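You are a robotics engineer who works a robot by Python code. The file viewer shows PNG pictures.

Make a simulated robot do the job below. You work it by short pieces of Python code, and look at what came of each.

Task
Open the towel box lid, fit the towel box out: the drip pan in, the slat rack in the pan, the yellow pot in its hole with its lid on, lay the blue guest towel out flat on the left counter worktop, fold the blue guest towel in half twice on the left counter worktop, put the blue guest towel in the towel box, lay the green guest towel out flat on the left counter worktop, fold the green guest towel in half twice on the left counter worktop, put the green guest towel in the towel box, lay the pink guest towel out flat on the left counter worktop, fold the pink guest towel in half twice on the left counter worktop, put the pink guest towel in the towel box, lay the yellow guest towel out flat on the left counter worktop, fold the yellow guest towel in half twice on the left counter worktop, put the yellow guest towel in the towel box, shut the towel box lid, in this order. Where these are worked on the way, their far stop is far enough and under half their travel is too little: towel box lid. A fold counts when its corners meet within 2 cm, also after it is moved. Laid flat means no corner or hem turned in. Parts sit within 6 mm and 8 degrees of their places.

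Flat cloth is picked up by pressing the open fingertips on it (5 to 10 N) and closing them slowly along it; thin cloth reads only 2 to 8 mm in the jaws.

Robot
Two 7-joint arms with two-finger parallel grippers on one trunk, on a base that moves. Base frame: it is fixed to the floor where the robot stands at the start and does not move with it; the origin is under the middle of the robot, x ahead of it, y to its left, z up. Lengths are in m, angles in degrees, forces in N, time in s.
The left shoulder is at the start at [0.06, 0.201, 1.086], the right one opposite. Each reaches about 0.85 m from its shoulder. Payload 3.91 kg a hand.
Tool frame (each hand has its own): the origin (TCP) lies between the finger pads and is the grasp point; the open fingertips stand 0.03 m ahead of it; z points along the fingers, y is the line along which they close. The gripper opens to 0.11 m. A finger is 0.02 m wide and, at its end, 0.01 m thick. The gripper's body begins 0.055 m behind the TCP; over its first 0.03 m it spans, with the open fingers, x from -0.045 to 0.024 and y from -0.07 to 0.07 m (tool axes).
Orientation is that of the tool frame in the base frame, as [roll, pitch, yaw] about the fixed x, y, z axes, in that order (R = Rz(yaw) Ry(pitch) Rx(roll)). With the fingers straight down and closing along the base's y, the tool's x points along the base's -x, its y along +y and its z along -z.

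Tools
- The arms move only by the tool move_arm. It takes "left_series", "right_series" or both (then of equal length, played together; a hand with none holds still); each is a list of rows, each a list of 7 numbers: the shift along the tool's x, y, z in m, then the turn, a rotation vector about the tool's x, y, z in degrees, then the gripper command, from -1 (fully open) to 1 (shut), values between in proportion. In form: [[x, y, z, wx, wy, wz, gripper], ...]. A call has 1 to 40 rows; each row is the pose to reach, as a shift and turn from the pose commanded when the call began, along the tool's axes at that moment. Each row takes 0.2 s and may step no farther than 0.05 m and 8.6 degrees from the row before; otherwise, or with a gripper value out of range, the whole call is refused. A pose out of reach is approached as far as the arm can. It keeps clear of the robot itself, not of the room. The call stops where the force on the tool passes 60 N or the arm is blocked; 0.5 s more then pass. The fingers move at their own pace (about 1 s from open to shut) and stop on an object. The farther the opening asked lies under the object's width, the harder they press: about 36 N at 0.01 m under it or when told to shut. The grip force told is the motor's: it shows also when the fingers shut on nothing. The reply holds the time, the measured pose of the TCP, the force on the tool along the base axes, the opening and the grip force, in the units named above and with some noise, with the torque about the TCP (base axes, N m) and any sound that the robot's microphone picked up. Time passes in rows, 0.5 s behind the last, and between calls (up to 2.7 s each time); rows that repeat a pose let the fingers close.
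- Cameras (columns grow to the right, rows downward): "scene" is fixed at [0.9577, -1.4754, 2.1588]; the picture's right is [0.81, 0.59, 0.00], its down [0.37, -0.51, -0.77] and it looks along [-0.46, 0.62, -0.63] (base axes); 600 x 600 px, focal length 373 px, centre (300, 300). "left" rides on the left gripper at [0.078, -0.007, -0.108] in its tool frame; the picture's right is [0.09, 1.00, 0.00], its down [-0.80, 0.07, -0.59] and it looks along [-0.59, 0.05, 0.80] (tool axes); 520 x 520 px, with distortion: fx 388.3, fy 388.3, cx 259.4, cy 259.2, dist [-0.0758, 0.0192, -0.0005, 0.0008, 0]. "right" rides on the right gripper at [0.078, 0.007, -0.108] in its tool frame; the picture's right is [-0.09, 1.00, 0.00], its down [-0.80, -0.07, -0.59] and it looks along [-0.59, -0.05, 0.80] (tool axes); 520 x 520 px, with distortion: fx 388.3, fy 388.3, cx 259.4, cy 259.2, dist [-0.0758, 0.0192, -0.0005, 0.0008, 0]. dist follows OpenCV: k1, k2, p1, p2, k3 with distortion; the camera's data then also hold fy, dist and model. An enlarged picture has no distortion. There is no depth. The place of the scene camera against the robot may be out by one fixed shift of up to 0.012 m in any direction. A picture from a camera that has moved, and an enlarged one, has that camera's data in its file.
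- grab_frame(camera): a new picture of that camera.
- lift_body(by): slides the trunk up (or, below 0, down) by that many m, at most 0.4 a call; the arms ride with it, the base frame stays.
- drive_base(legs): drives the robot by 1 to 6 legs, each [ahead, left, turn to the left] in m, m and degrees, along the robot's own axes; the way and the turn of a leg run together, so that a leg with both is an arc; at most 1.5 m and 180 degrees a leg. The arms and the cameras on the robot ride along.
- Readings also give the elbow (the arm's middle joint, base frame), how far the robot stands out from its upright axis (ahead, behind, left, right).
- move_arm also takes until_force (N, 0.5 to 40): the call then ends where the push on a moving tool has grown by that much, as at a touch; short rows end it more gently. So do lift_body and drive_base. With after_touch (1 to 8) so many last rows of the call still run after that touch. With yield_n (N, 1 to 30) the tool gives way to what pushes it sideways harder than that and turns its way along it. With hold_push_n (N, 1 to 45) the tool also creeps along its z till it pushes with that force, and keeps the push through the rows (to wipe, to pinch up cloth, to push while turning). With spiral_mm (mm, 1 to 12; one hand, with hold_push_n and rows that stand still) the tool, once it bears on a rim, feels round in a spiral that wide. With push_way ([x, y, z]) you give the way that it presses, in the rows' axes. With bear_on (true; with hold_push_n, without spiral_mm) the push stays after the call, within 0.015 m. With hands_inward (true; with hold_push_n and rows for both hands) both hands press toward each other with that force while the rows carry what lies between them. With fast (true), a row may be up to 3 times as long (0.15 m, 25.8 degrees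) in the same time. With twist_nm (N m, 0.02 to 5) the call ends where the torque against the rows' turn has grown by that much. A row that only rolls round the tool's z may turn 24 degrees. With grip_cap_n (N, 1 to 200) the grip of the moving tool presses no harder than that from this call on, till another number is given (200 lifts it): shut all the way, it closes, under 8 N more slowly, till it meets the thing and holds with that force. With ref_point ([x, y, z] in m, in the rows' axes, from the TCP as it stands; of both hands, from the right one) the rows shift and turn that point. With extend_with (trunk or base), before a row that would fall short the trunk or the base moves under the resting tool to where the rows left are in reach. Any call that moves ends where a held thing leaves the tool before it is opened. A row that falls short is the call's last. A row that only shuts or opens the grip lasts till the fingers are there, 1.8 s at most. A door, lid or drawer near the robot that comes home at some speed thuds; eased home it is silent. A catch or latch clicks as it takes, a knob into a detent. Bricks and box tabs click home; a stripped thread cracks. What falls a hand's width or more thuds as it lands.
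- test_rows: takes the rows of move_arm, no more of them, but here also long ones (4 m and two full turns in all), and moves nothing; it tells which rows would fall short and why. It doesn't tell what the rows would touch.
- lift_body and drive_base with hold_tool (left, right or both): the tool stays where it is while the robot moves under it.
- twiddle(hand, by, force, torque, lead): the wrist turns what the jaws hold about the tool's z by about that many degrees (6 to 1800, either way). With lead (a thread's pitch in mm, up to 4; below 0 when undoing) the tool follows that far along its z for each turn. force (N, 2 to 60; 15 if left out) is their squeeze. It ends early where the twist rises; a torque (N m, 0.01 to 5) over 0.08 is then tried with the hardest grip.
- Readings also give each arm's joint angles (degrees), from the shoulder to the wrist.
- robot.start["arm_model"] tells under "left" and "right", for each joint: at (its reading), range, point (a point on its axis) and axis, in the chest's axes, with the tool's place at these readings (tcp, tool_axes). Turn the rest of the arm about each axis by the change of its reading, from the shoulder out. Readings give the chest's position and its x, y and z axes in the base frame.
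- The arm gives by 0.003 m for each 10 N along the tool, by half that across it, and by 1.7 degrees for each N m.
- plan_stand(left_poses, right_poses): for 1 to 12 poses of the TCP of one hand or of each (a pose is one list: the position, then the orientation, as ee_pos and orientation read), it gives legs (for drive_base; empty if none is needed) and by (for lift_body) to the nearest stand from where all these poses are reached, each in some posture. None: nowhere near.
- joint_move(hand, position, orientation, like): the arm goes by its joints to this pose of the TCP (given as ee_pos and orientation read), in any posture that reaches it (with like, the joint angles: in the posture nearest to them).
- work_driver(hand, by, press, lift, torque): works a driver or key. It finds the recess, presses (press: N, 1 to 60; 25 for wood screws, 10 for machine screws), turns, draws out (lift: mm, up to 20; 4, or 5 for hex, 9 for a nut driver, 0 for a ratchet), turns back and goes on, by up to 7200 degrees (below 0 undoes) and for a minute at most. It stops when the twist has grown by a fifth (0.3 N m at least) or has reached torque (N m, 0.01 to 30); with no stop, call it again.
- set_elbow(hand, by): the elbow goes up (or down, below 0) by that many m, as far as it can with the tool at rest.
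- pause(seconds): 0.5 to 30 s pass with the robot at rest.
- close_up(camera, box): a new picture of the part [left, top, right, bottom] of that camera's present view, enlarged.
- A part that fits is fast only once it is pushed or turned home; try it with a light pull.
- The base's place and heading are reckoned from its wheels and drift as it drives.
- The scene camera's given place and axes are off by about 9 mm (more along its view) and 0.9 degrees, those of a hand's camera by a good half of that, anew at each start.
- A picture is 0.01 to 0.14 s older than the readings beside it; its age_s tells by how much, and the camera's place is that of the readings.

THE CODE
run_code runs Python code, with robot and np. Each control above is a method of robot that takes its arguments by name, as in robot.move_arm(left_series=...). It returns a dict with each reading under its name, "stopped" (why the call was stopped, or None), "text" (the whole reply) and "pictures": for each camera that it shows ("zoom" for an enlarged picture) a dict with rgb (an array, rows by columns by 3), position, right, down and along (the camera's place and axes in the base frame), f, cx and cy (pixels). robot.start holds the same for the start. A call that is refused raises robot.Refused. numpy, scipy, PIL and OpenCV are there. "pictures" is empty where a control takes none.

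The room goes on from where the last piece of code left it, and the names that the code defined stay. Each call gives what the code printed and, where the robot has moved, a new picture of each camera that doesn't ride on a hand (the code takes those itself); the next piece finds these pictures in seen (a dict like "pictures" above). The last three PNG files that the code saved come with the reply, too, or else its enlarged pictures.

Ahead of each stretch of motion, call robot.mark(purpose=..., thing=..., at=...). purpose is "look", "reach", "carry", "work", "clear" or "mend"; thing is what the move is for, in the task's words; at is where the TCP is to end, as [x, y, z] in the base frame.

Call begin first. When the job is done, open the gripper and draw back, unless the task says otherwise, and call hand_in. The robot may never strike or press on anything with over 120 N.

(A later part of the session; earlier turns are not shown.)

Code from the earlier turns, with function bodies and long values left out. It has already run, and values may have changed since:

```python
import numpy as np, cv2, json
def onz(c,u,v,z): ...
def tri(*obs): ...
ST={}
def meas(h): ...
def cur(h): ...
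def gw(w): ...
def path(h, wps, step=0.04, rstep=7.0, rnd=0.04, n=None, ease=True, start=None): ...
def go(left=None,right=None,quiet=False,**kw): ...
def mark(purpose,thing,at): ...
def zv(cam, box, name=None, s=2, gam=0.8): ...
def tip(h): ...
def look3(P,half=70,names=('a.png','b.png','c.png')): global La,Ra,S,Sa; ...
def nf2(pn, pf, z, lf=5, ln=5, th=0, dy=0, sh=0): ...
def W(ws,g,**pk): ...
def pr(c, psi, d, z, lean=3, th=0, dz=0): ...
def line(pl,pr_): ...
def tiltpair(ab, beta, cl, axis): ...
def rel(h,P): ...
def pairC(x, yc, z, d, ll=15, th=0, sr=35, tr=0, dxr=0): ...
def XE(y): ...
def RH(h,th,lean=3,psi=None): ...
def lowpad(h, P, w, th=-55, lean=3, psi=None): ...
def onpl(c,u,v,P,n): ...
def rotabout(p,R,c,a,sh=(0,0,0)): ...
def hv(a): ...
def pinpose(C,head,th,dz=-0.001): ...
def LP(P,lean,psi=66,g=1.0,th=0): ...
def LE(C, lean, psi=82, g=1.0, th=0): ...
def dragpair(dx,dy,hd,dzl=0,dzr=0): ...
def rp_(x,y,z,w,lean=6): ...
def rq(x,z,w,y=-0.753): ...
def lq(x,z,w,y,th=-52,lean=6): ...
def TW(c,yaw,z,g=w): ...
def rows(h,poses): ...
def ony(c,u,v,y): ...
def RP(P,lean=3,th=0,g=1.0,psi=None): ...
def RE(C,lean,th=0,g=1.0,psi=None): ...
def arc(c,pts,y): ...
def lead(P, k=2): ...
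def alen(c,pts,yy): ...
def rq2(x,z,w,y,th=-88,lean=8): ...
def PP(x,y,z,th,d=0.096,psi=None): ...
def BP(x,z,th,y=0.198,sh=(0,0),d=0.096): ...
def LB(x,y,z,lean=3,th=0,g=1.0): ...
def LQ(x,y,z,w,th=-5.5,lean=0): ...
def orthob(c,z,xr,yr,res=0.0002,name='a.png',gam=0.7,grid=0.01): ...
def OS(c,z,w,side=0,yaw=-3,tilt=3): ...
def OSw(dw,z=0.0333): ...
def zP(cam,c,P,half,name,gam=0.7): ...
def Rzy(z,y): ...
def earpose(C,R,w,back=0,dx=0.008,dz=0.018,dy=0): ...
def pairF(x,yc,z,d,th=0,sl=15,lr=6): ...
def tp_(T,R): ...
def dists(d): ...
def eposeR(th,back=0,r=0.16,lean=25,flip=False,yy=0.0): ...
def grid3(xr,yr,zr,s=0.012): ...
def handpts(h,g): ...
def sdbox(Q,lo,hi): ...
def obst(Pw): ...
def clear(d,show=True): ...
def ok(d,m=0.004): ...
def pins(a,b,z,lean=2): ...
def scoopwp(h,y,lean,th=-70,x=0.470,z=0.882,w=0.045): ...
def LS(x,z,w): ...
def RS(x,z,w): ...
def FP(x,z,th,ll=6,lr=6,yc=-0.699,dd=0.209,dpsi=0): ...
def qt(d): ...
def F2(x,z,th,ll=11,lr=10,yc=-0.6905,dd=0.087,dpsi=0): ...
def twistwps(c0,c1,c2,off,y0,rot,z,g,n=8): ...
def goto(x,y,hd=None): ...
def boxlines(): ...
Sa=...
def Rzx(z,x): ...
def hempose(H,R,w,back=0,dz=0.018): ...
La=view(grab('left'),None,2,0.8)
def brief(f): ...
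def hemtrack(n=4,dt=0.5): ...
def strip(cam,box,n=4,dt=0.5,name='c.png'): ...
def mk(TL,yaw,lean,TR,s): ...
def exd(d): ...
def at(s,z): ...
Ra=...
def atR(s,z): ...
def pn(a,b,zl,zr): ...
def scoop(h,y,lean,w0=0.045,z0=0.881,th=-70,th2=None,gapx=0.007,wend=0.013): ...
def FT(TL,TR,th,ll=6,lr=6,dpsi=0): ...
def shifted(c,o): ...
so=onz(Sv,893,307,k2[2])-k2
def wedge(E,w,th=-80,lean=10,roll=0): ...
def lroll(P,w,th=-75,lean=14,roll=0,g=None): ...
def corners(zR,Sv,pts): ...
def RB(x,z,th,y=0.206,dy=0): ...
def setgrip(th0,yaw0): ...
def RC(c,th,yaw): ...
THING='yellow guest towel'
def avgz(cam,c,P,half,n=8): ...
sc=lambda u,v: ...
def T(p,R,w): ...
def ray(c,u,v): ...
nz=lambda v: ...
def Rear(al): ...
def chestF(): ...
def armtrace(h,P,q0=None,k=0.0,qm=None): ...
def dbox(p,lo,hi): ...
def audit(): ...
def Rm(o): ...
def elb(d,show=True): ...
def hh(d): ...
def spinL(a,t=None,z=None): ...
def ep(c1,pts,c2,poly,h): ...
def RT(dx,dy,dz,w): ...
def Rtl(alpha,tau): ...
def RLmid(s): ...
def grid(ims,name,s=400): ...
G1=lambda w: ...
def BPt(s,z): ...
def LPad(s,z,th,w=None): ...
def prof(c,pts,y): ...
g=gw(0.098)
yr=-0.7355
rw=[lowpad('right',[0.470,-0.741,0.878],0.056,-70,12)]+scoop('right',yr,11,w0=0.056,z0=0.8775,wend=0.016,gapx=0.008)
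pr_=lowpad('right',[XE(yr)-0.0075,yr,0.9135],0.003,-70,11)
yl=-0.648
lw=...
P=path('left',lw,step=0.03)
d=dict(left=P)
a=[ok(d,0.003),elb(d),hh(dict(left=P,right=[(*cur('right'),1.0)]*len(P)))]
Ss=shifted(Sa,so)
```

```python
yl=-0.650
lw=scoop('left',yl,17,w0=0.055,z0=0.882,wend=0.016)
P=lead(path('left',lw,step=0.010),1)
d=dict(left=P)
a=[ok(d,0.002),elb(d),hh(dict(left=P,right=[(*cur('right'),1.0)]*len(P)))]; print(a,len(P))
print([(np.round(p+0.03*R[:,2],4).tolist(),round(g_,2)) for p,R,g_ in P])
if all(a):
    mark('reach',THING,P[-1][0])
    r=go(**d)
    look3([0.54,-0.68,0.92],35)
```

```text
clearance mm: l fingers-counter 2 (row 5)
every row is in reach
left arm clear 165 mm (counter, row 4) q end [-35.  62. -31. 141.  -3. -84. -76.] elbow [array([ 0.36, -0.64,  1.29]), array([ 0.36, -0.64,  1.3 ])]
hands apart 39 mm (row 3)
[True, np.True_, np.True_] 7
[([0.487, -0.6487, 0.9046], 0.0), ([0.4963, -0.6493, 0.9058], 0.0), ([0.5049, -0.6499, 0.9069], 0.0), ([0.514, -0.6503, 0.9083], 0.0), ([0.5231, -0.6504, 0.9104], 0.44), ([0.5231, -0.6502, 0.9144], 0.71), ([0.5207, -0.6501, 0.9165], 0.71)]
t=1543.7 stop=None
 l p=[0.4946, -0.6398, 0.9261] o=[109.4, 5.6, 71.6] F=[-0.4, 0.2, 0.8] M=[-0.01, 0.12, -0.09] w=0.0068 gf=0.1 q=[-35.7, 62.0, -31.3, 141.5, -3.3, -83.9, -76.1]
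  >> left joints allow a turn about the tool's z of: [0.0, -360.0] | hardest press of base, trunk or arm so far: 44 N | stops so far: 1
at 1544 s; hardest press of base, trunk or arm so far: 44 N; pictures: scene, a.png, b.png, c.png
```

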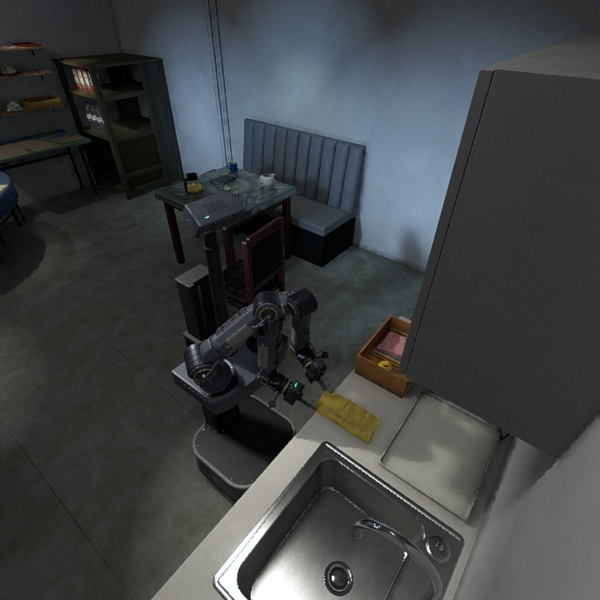

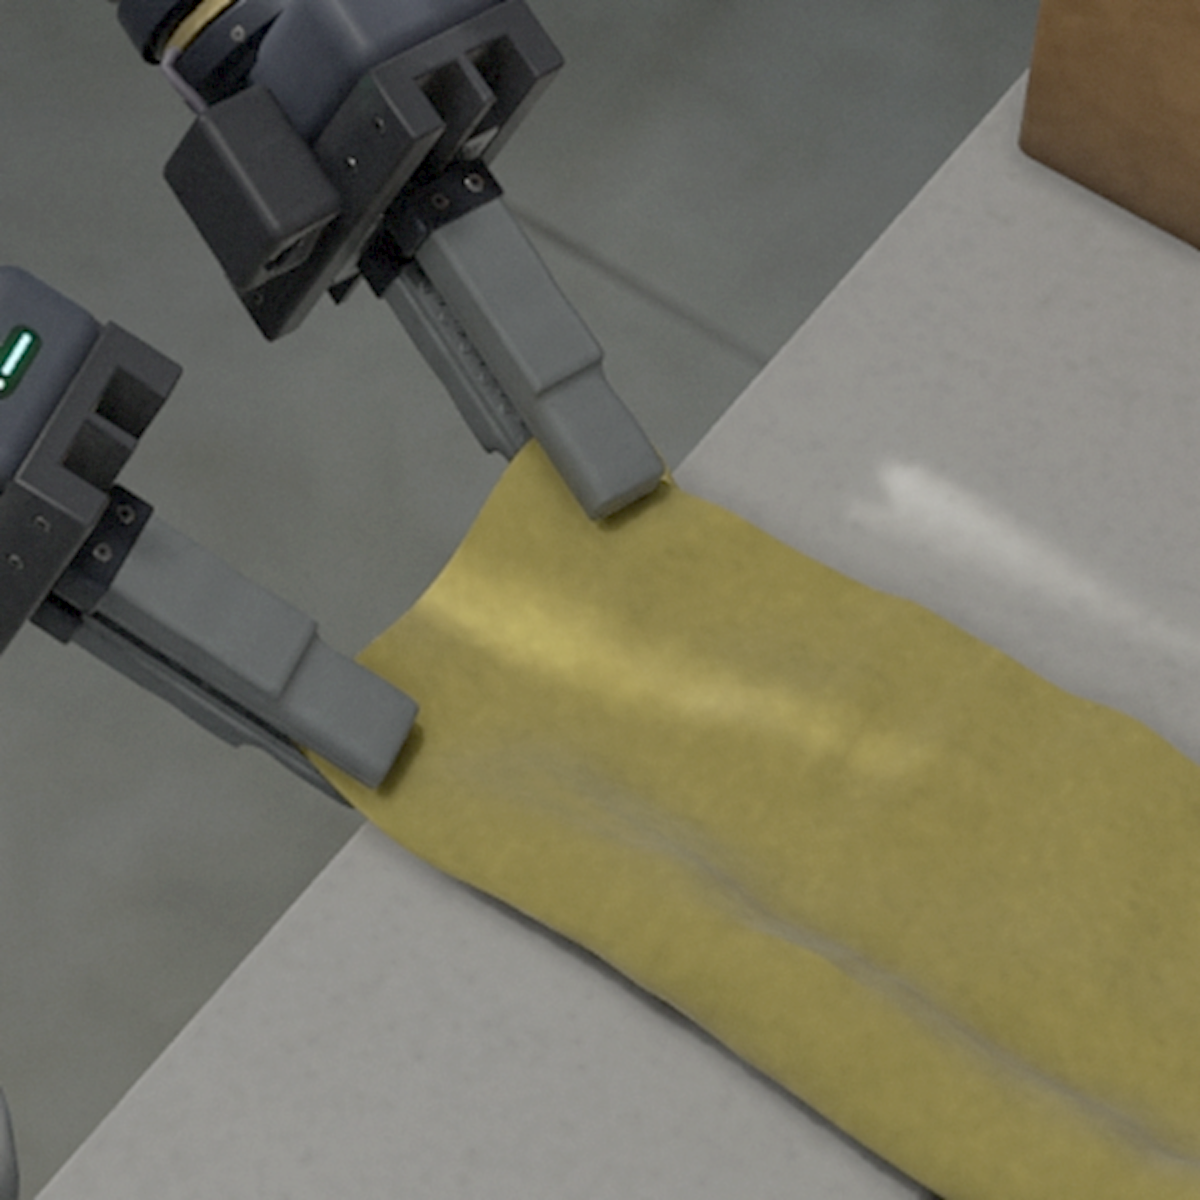

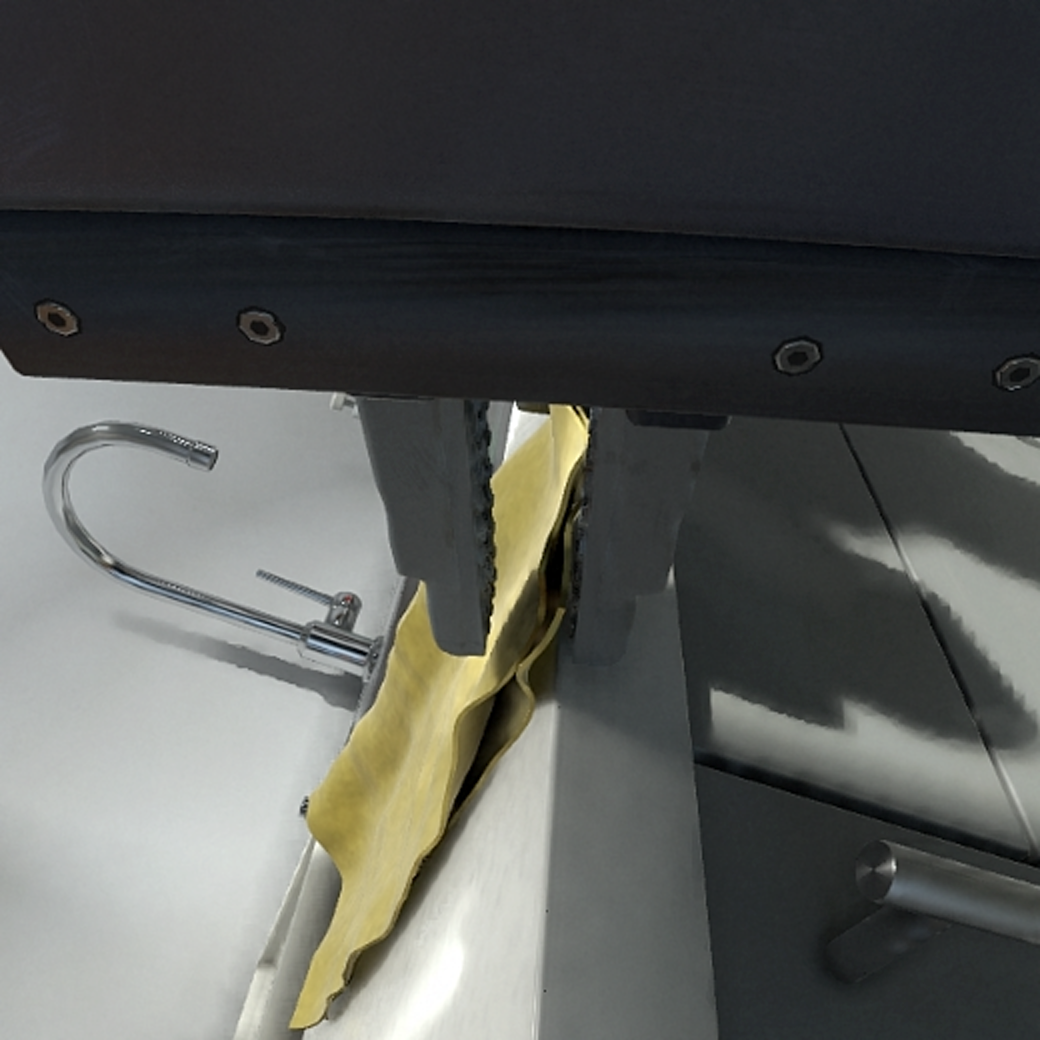

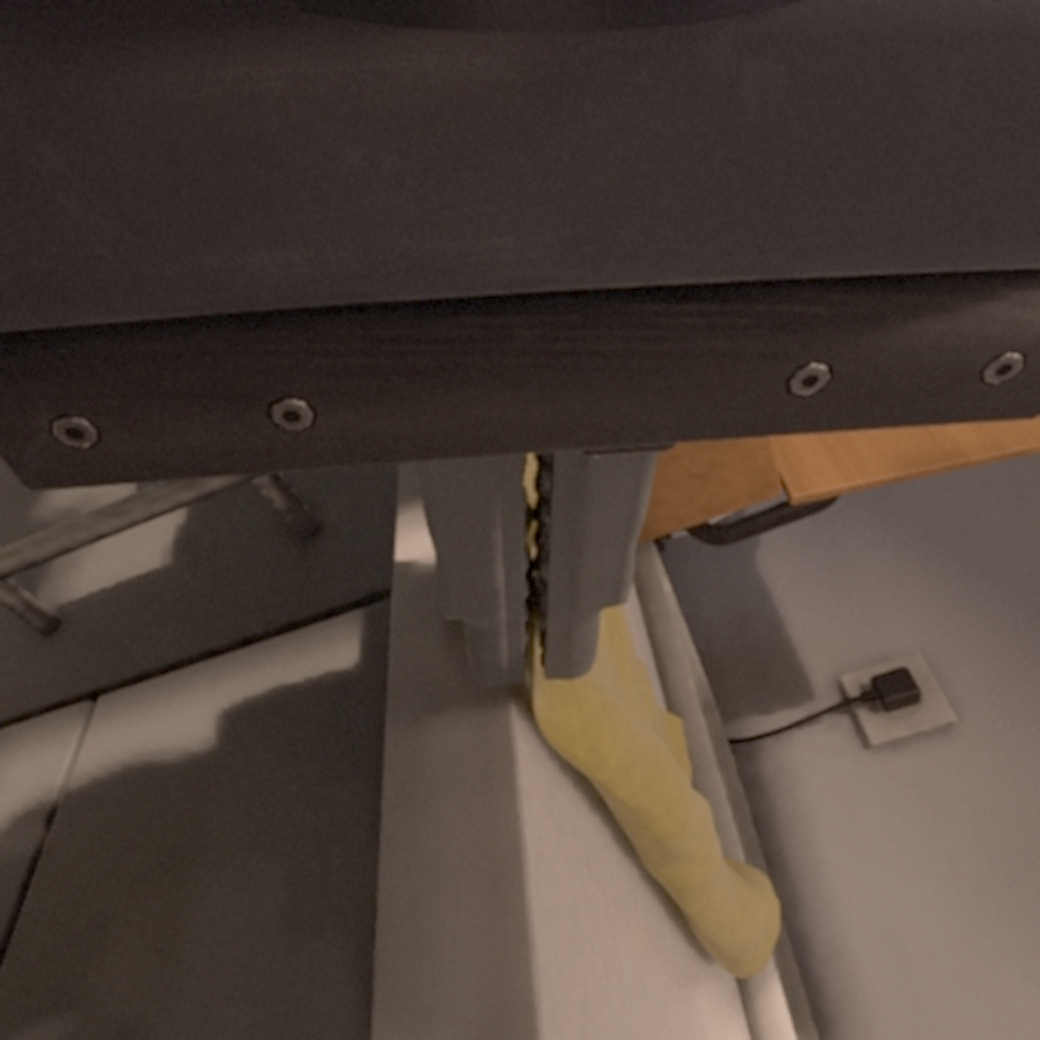

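```python
pl=lowpad('left',[XE(yl)-0.0065,yl,0.9148],0.003,-70,17)
mark('work',THING,pl[0])
r=go(left=[(pl[0],pl[1],1.0)]*3)
look3([0.62,-0.69,0.92],45)
for h in ('left','right'):
    p,R=meas(h); print(h,(p+0.03*R[:,2]).round(4))
```

```text
t=1545.0 stop=None
 l p=[0.4935, -0.6397, 0.9257] o=[109.4, 5.8, 71.6] F=[0.6, 0.5, 0.7] M=[0.0, 0.1, -0.07] w=0.0029 gf=36.7 q=[-35.7, 62.1, -31.2, 141.6, -3.3, -84.2, -76.0]
  >> left joints allow a turn about the tool's z of: [0.0, -360.0] | hardest press of base, trunk or arm so far: 44 N | stops so far: 1
left [ 0.52   -0.6496  0.9158]
right [ 0.5142 -0.7352  0.9151]
at 1545 s; hardest press of base, trunk or arm so far: 44 N; pictures: scene, a.png, b.png, c.png
```

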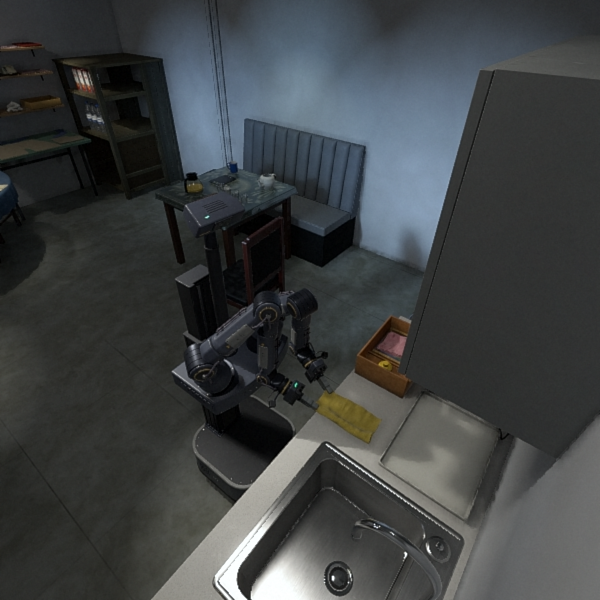

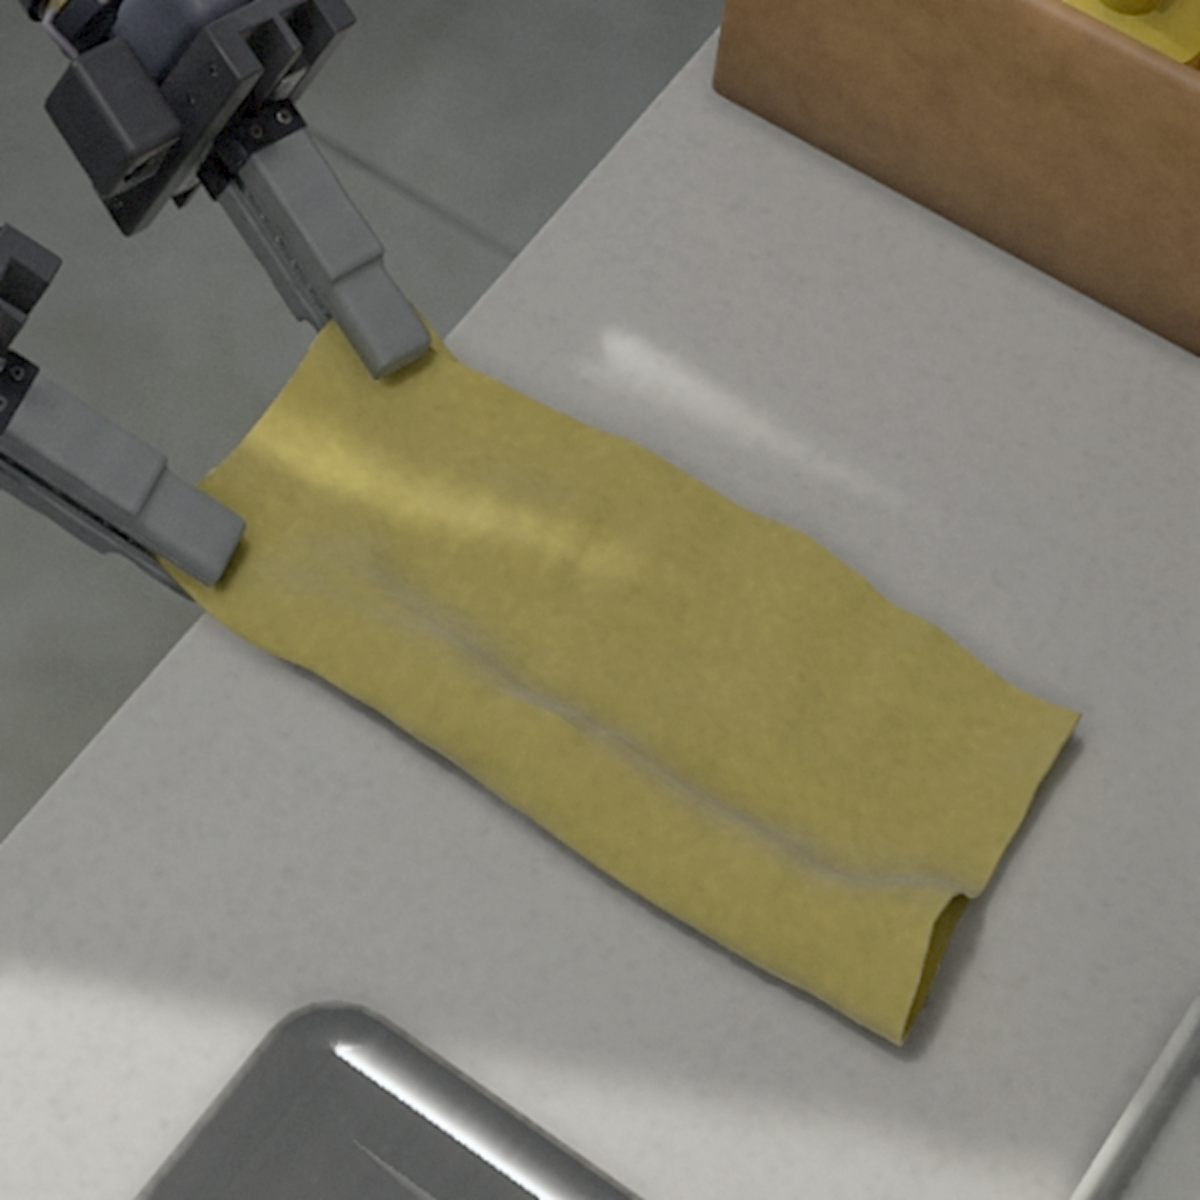

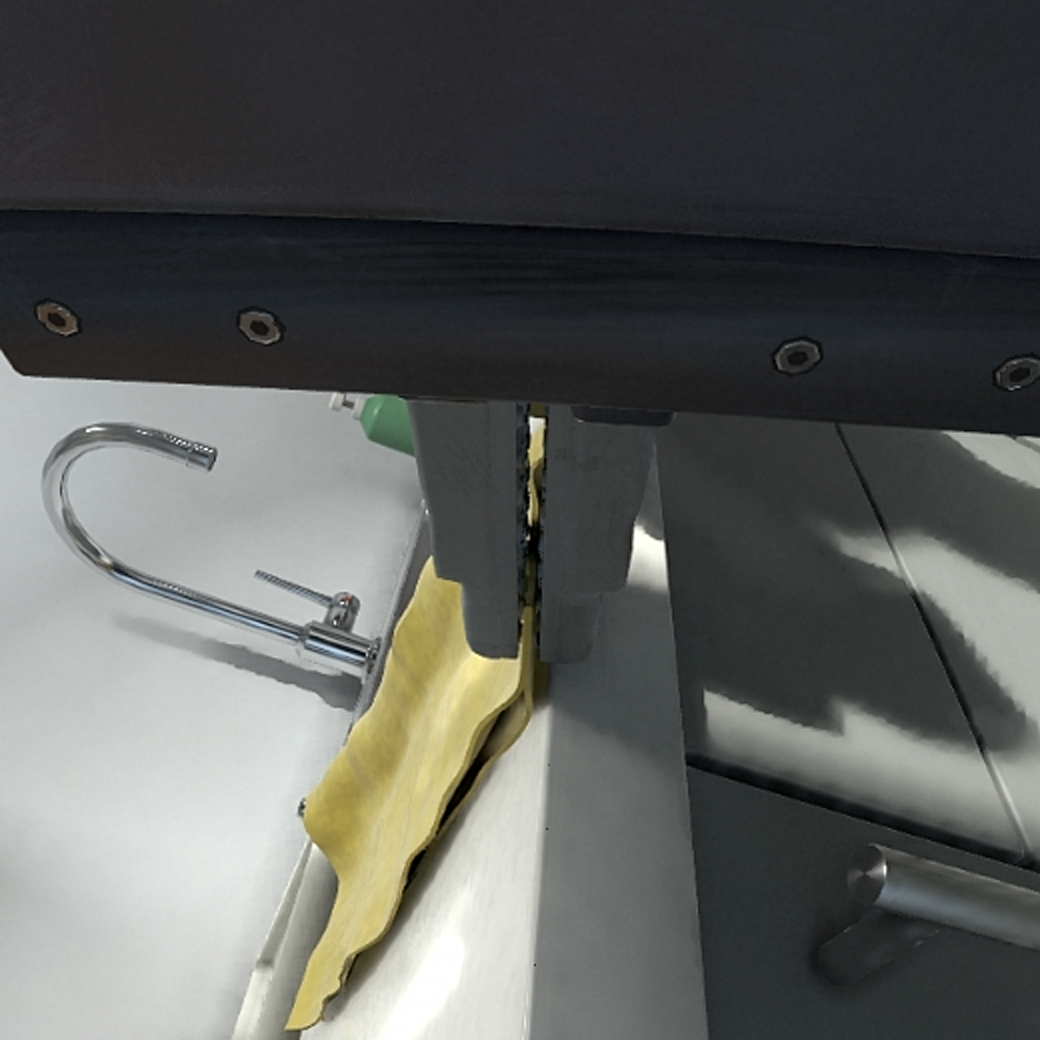

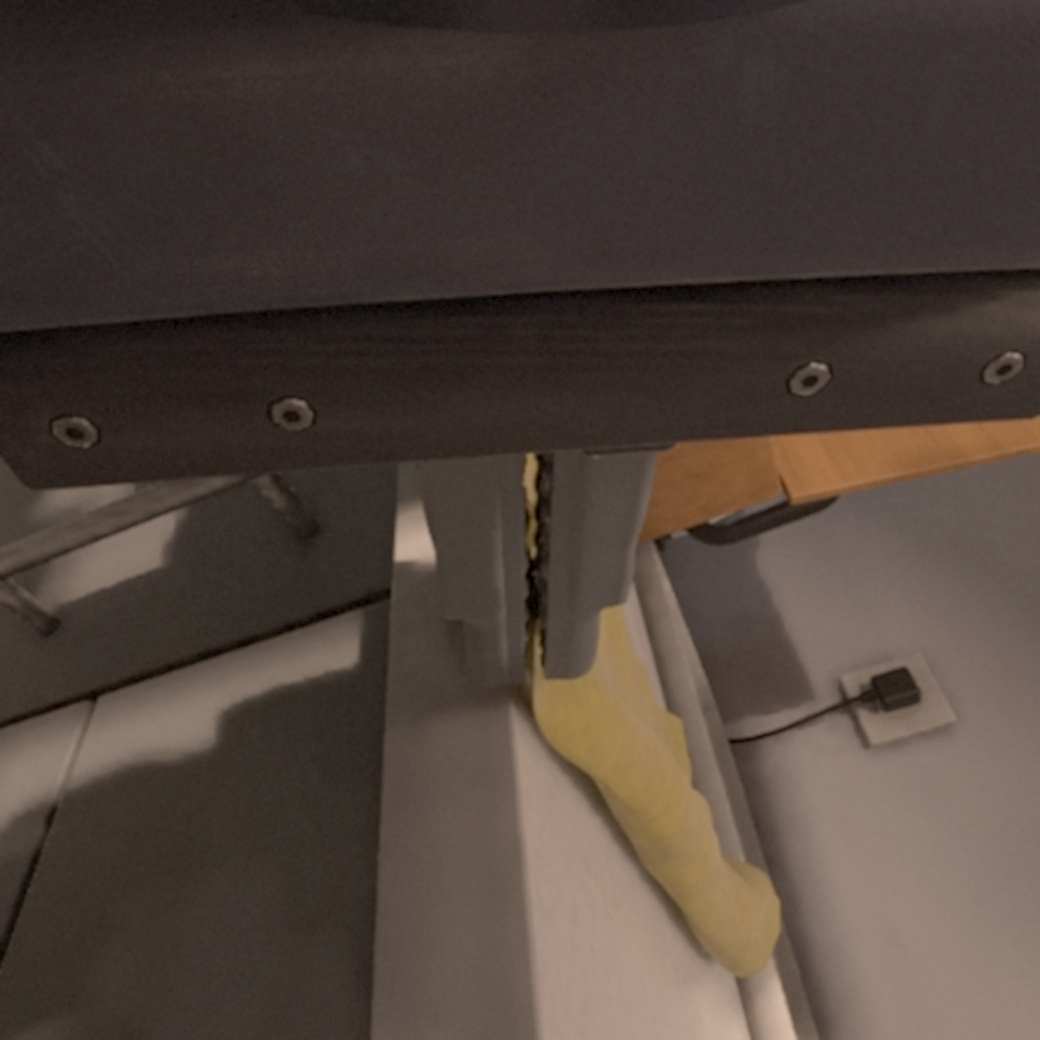

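```python
Ss=shifted(Sa,so)
print('NR',tri((La,285,1029),(Ss,1081,712)),'Ffar',tri((Ra,745,975),(Ss,902,1044)))
kw=dict(yc=-0.6925,dd=0.085)
ws=[F2(0.514,0.938,-52,ll=15,lr=11,**kw),F2(0.522,0.978,-30,ll=13,lr=10,**kw),F2(0.537,1.012,-10,**kw)]
d=W(ws,1.0,step=0.016)
a=[ok(d),elb(d),hh(d)]; print(a,len(d['left']))
for (pl,Rl,_),(pr2,Rr,_) in zip(d['left'],d['right']):
    tl=pl+0.03*Rl[:,2]; tr=pr2+0.03*Rr[:,2]
    hl=tl-0.02*Rl[:,2]-0.01*Rl[:,0]; hr=tr-0.02*Rr[:,2]-0.01*Rr[:,0]
    print(tl.round(3),tr.round(3),np.linalg.norm(tl-tr).round(4),np.linalg.norm(hl-hr).round(4))
if all(a):
    mark('work',THING,d['right'][-1][0])
    r=go(**d)
    look3([0.62,-0.69,0.93],45)
```

```text
NR (array([ 0.739 , -0.6435,  0.9227]), [0.0016, 0.0016]) Ffar (array([ 0.7452, -0.7552,  0.9189]), [0.0026, 0.0026])
clearance mm: l fingers-counter 9 (row 0), r fingers-counter 10 (row 0)
every row is in reach
left arm clear 170 mm (box, row 4) q end [-27.  26. -13. 101.  -8.  47. -72.] elbow [array([ 0.25, -0.5 ,  1.4 ]), array([ 0.26, -0.48,  1.39])]
right arm clear 188 mm (counter, row 0) q end [-55.  39. -39.  95.  14.  48. -77.] elbow [array([ 0.22, -0.79,  1.38]), array([ 0.23, -0.85,  1.39])]
hands apart 25 mm (row 9)
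[True, np.True_, np.True_] 10
[ 0.518 -0.65   0.921] [ 0.514 -0.735  0.92 ] 0.0855 0.0756
[ 0.517 -0.649  0.93 ] [ 0.513 -0.734  0.929] 0.0852 0.0751
[ 0.518 -0.649  0.94 ] [ 0.514 -0.734  0.94 ] 0.085 0.0745
[ 0.519 -0.649  0.95 ] [ 0.515 -0.734  0.95 ] 0.085 0.0742
[ 0.521 -0.649  0.962] [ 0.518 -0.734  0.962] 0.085 0.0738
[ 0.524 -0.649  0.974] [ 0.521 -0.734  0.974] 0.085 0.0735
[ 0.528 -0.649  0.987] [ 0.525 -0.734  0.987] 0.085 0.0732
[ 0.533 -0.649  0.999] [ 0.53  -0.734  0.999] 0.085 0.0729
[ 0.537 -0.649  1.008] [ 0.534 -0.734  1.008] 0.085 0.0727
[ 0.539 -0.65   1.012] [ 0.535 -0.734  1.012] 0.085 0.0726
t=1547.6 stop=None
 l p=[0.5342, -0.6433, 1.0409] o=[169.6, 10.8, 85.6] F=[0.4, 0.0, 0.7] M=[0.01, 0.02, 0.01] w=0.0029 gf=36.2 q=[-32.8, 26.5, -19.9, 101.3, -3.2, 46.2, -75.7]
 r p=[0.5299, -0.739, 1.0417] o=[-169.9, 9.8, -90.5] F=[0.5, 0.5, -0.4] M=[-0.06, 0.05, 0.0] w=0.0025 gf=36.6 q=[-66.9, 47.5, -58.8, 95.4, 33.6, 53.3, -91.6]
  >> left joints allow a turn about the tool's z of: [140.0, -220.0] | right joints allow a turn about the tool's z of: [280.0, -140.0] | hardest press of base, trunk or arm so far: 44 N | stops so far: 1
at 1548 s; hardest press of base, trunk or arm so far: 44 N; pictures: scene, a.png, b.png, c.png
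```

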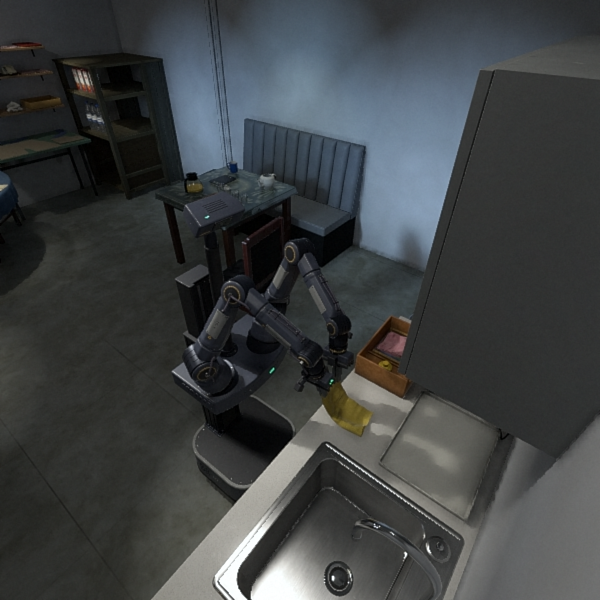

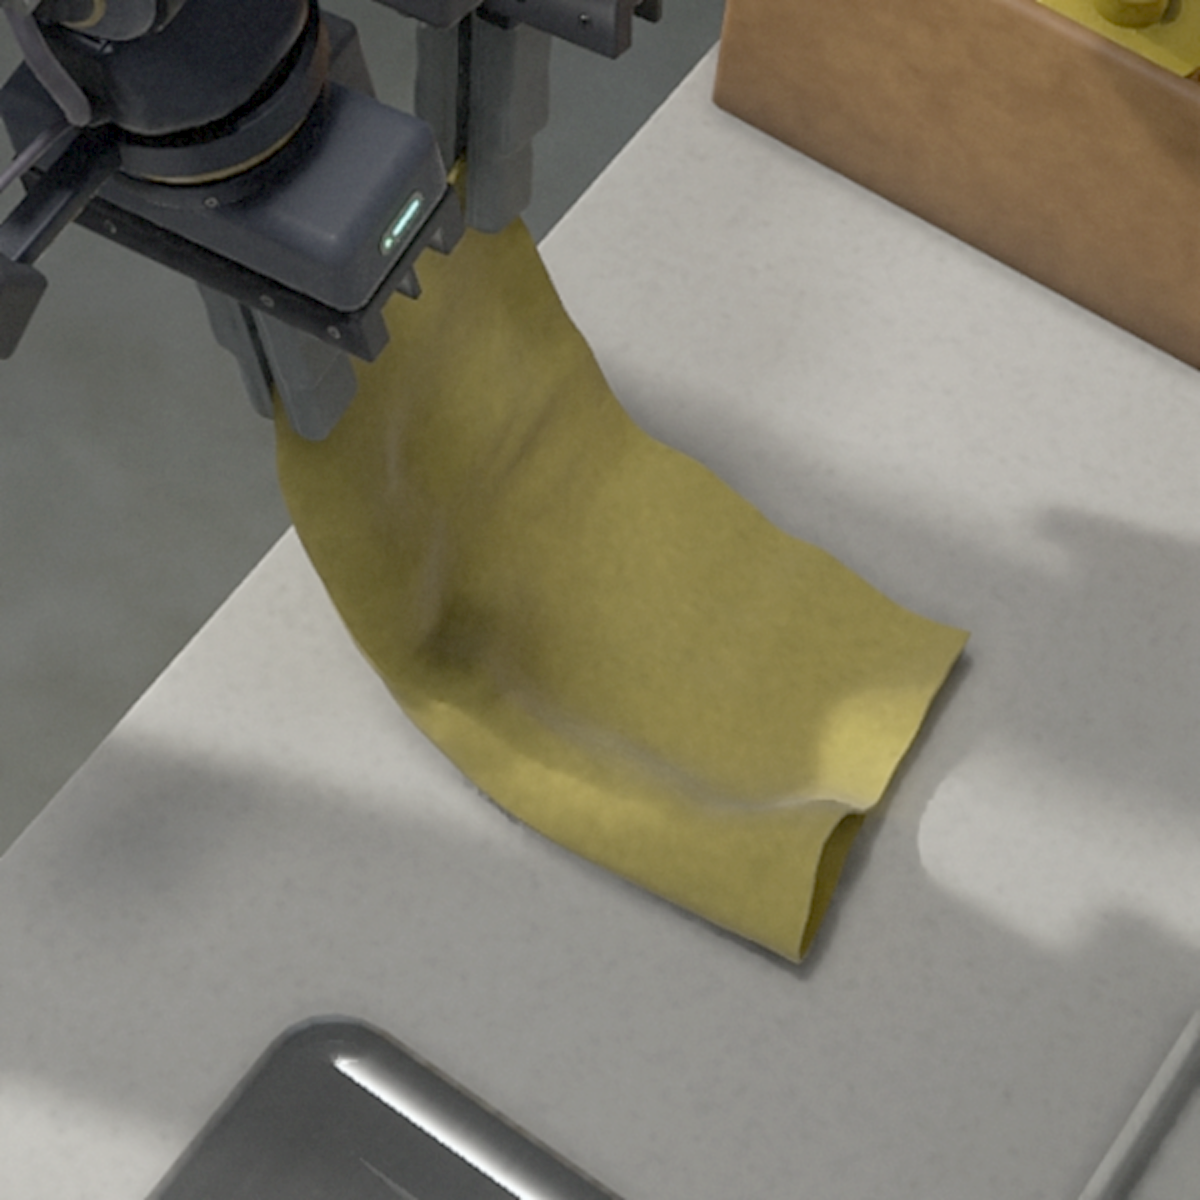

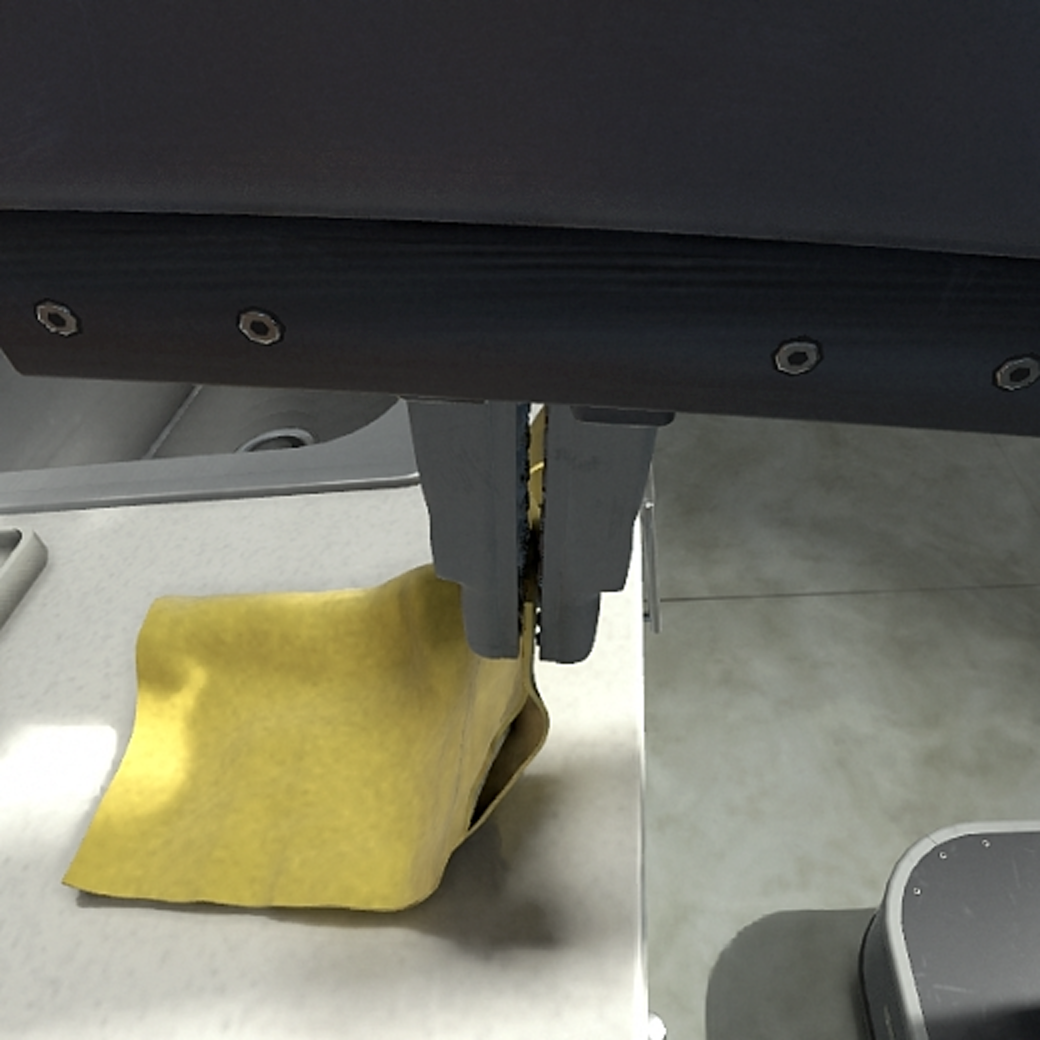

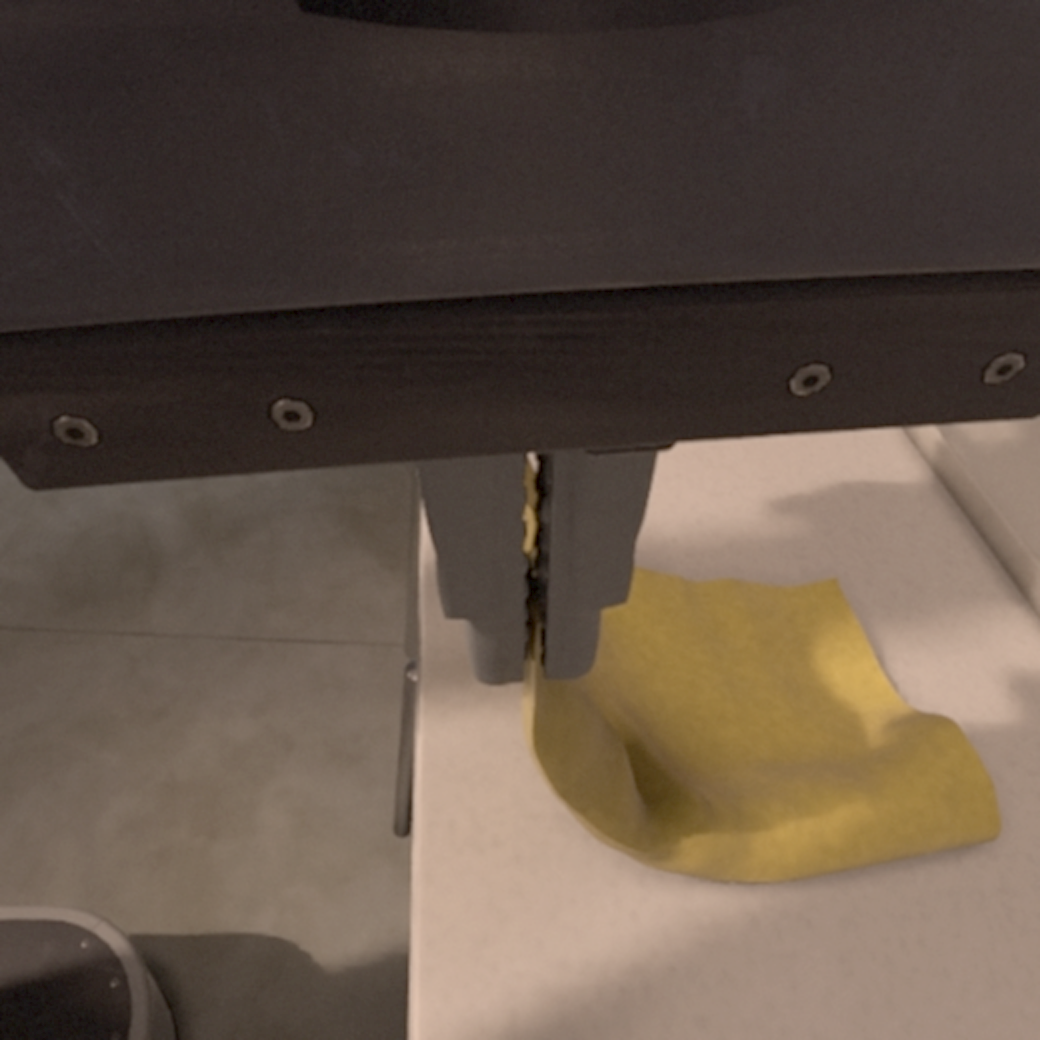

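```python
Ss=shifted(Sa,so)
print('NR',tri((La,63,881),(Ra,835,578)),tri((La,63,881),(Ss,970,631)))
print('Ffar',tri((Ra,997,838),(Ss,800,962)), onz(Ra,997,838,0.914))
Kp=[(529,690),(545,720),(520,775),(470,833),(450,860),(435,895),(400,910),(300,906),(200,900),(110,895),(63,881)]
Ks=[(520,218),(560,295),(605,380),(645,432),(700,462),(780,530),(900,605),(970,631)]
for u,v in Kp: print((u,v),[ony(La,u,v,y)[[0,2]].round(3).tolist() for y in (-0.635,-0.64)])
Fp=[(528,690),(530,745),(555,795),(600,835),(660,866),(750,883),(870,865),(997,838)]
for u,v in Fp: print((u,v),[ony(Ra,u,v,y)[[0,2]].round(3).tolist() for y in (-0.75,-0.757)])
```

```text
NR (array([ 0.6958, -0.6335,  0.9241]), [0.0005, 0.0005]) (array([ 0.6988, -0.6335,  0.9216]), [0.0017, 0.0017])
Ffar (array([ 0.7101, -0.7471,  0.9168]), [0.0015, 0.0015]) [ 0.7137 -0.7444  0.914 ]
(529, 690) [[0.54, 1.007], [0.541, 1.0]]
(545, 720) [[0.538, 0.997], [0.539, 0.989]]
(520, 775) [[0.547, 0.975], [0.548, 0.967]]
(470, 833) [[0.564, 0.948], [0.567, 0.938]]
(450, 860) [[0.573, 0.932], [0.576, 0.921]]
(435, 895) [[0.582, 0.909], [0.586, 0.897]]
(400, 910) [[0.596, 0.898], [0.6, 0.885]]
(300, 906) [[0.627, 0.902], [0.633, 0.889]]
(200, 900) [[0.658, 0.906], [0.666, 0.894]]
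(110, 895) [[0.688, 0.91], [0.697, 0.897]]
(63, 881) [[0.698, 0.92], [0.709, 0.908]]
(528, 690) [[0.532, 1.019], [0.529, 1.029]]
(530, 745) [[0.536, 0.999], [0.533, 1.011]]
(555, 795) [[0.545, 0.977], [0.541, 0.991]]
(600, 835) [[0.561, 0.954], [0.556, 0.97]]
(660, 866) [[0.584, 0.931], [0.577, 0.949]]
(750, 883) [[0.619, 0.912], [0.609, 0.931]]
(870, 865) [[0.659, 0.917], [0.646, 0.936]]
(997, 838) [[0.7, 0.928], [0.683, 0.946]]
at 1548 s; hardest press of base, trunk or arm so far: 44 N; pictures: none, as the robot has not moved
```

```python
ws=[FT([0.562,-0.651,1.019],[0.562,-0.736,1.022],-3,11,10,2),FT([0.590,-0.6525,1.021],[0.593,-0.7372,1.026],3,11,10,4),FT([0.618,-0.6535,1.014],[0.624,-0.738,1.020],8,11,10,5),FT([0.640,-0.654,0.998],[0.648,-0.7385,1.004],11,11,10,6)]
d=W(ws,1.0,step=0.016)
a=[ok(d),elb(d),hh(d)]; print(a,len(d['left']))
for (pl,Rl,_),(pr2,Rr,_) in zip(d['left'],d['right']):
    tl=pl+0.03*Rl[:,2]; tr=pr2+0.03*Rr[:,2]
    print(tl.round(3),tr.round(3),np.linalg.norm(tl-tr).round(4),Rl[:,1].round(2),Rr[:,1].round(2))
if all(a):
    mark('work',THING,d['right'][-1][0])
    r=go(**d)
    look3([0.66,-0.69,0.93],45)
```

```text
clearance mm: all over 25
every row is in reach
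left arm clear 81 mm (lid, row 9) q end [-12.  54.  -2.  53.  -4.  84. -70.] elbow [array([ 0.38, -0.54,  1.3 ]), array([ 0.39, -0.51,  1.29])]
right arm clear 215 mm (cab, row 9) q end [-24.  67. -17.  35.   8.  94. -78.] elbow [array([ 0.38, -0.81,  1.25]), array([ 0.39, -0.86,  1.26])]
hands apart 25 mm (row 4)
[True, np.True_, np.True_] 10
[ 0.546 -0.65   1.014] [ 0.543 -0.735  1.015] 0.085 [ 0.99 -0.03  0.14] [-0.99  0.03 -0.14]
[ 0.557 -0.651  1.017] [ 0.555 -0.736  1.019] 0.085 [ 1.   -0.01  0.08] [-1.    0.01 -0.08]
[ 0.569 -0.651  1.019] [ 0.568 -0.736  1.023] 0.0849 [1.   0.   0.03] [-1.   -0.   -0.03]
[ 0.581 -0.652  1.02 ] [ 0.582 -0.737  1.024] 0.0848 [ 1.    0.02 -0.02] [-1.   -0.02  0.01]
[ 0.593 -0.653  1.019] [ 0.595 -0.737  1.025] 0.0848 [ 1.    0.03 -0.06] [-1.   -0.03  0.06]
[ 0.606 -0.653  1.017] [ 0.609 -0.738  1.023] 0.0848 [ 0.99  0.04 -0.1 ] [-0.99 -0.04  0.1 ]
[ 0.617 -0.653  1.013] [ 0.622 -0.738  1.019] 0.0849 [ 0.99  0.05 -0.14] [-0.99 -0.05  0.14]
[ 0.628 -0.654  1.006] [ 0.635 -0.738  1.013] 0.085 [ 0.98  0.06 -0.16] [-0.99 -0.06  0.16]
[ 0.636 -0.654  1.001] [ 0.644 -0.738  1.007] 0.085 [ 0.98  0.06 -0.18] [-0.98 -0.06  0.18]
[ 0.64  -0.654  0.998] [ 0.648 -0.739  1.004] 0.0851 [ 0.98  0.06 -0.19] [-0.98 -0.06  0.19]
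t=1550.1 stop=None
 l p=[0.6462, -0.6481, 1.0266] o=[-168.9, 10.8, 96.0] F=[0.0, 0.1, 1.0] M=[-0.02, -0.08, 0.01] w=0.0029 gf=36.3 q=[-18.5, 54.0, -16.2, 54.4, 6.7, 83.2, -75.2]
 r p=[0.6537, -0.7431, 1.0335] o=[169.0, 9.8, -88.1] F=[-0.1, 0.5, 0.1] M=[-0.05, -0.04, 0.02] w=0.0025 gf=36.1 q=[-32.8, 70.1, -47.6, 36.9, 34.8, 96.5, -86.6]
  >> left joints allow a turn about the tool's z of: [110.0, -270.0] | right joints allow a turn about the tool's z of: [260.0, -90.0] | hardest press of base, trunk or arm so far: 44 N | stops so far: 1
at 1550 s; hardest press of base, trunk or arm so far: 44 N; pictures: scene, a.png, b.png, c.png
```

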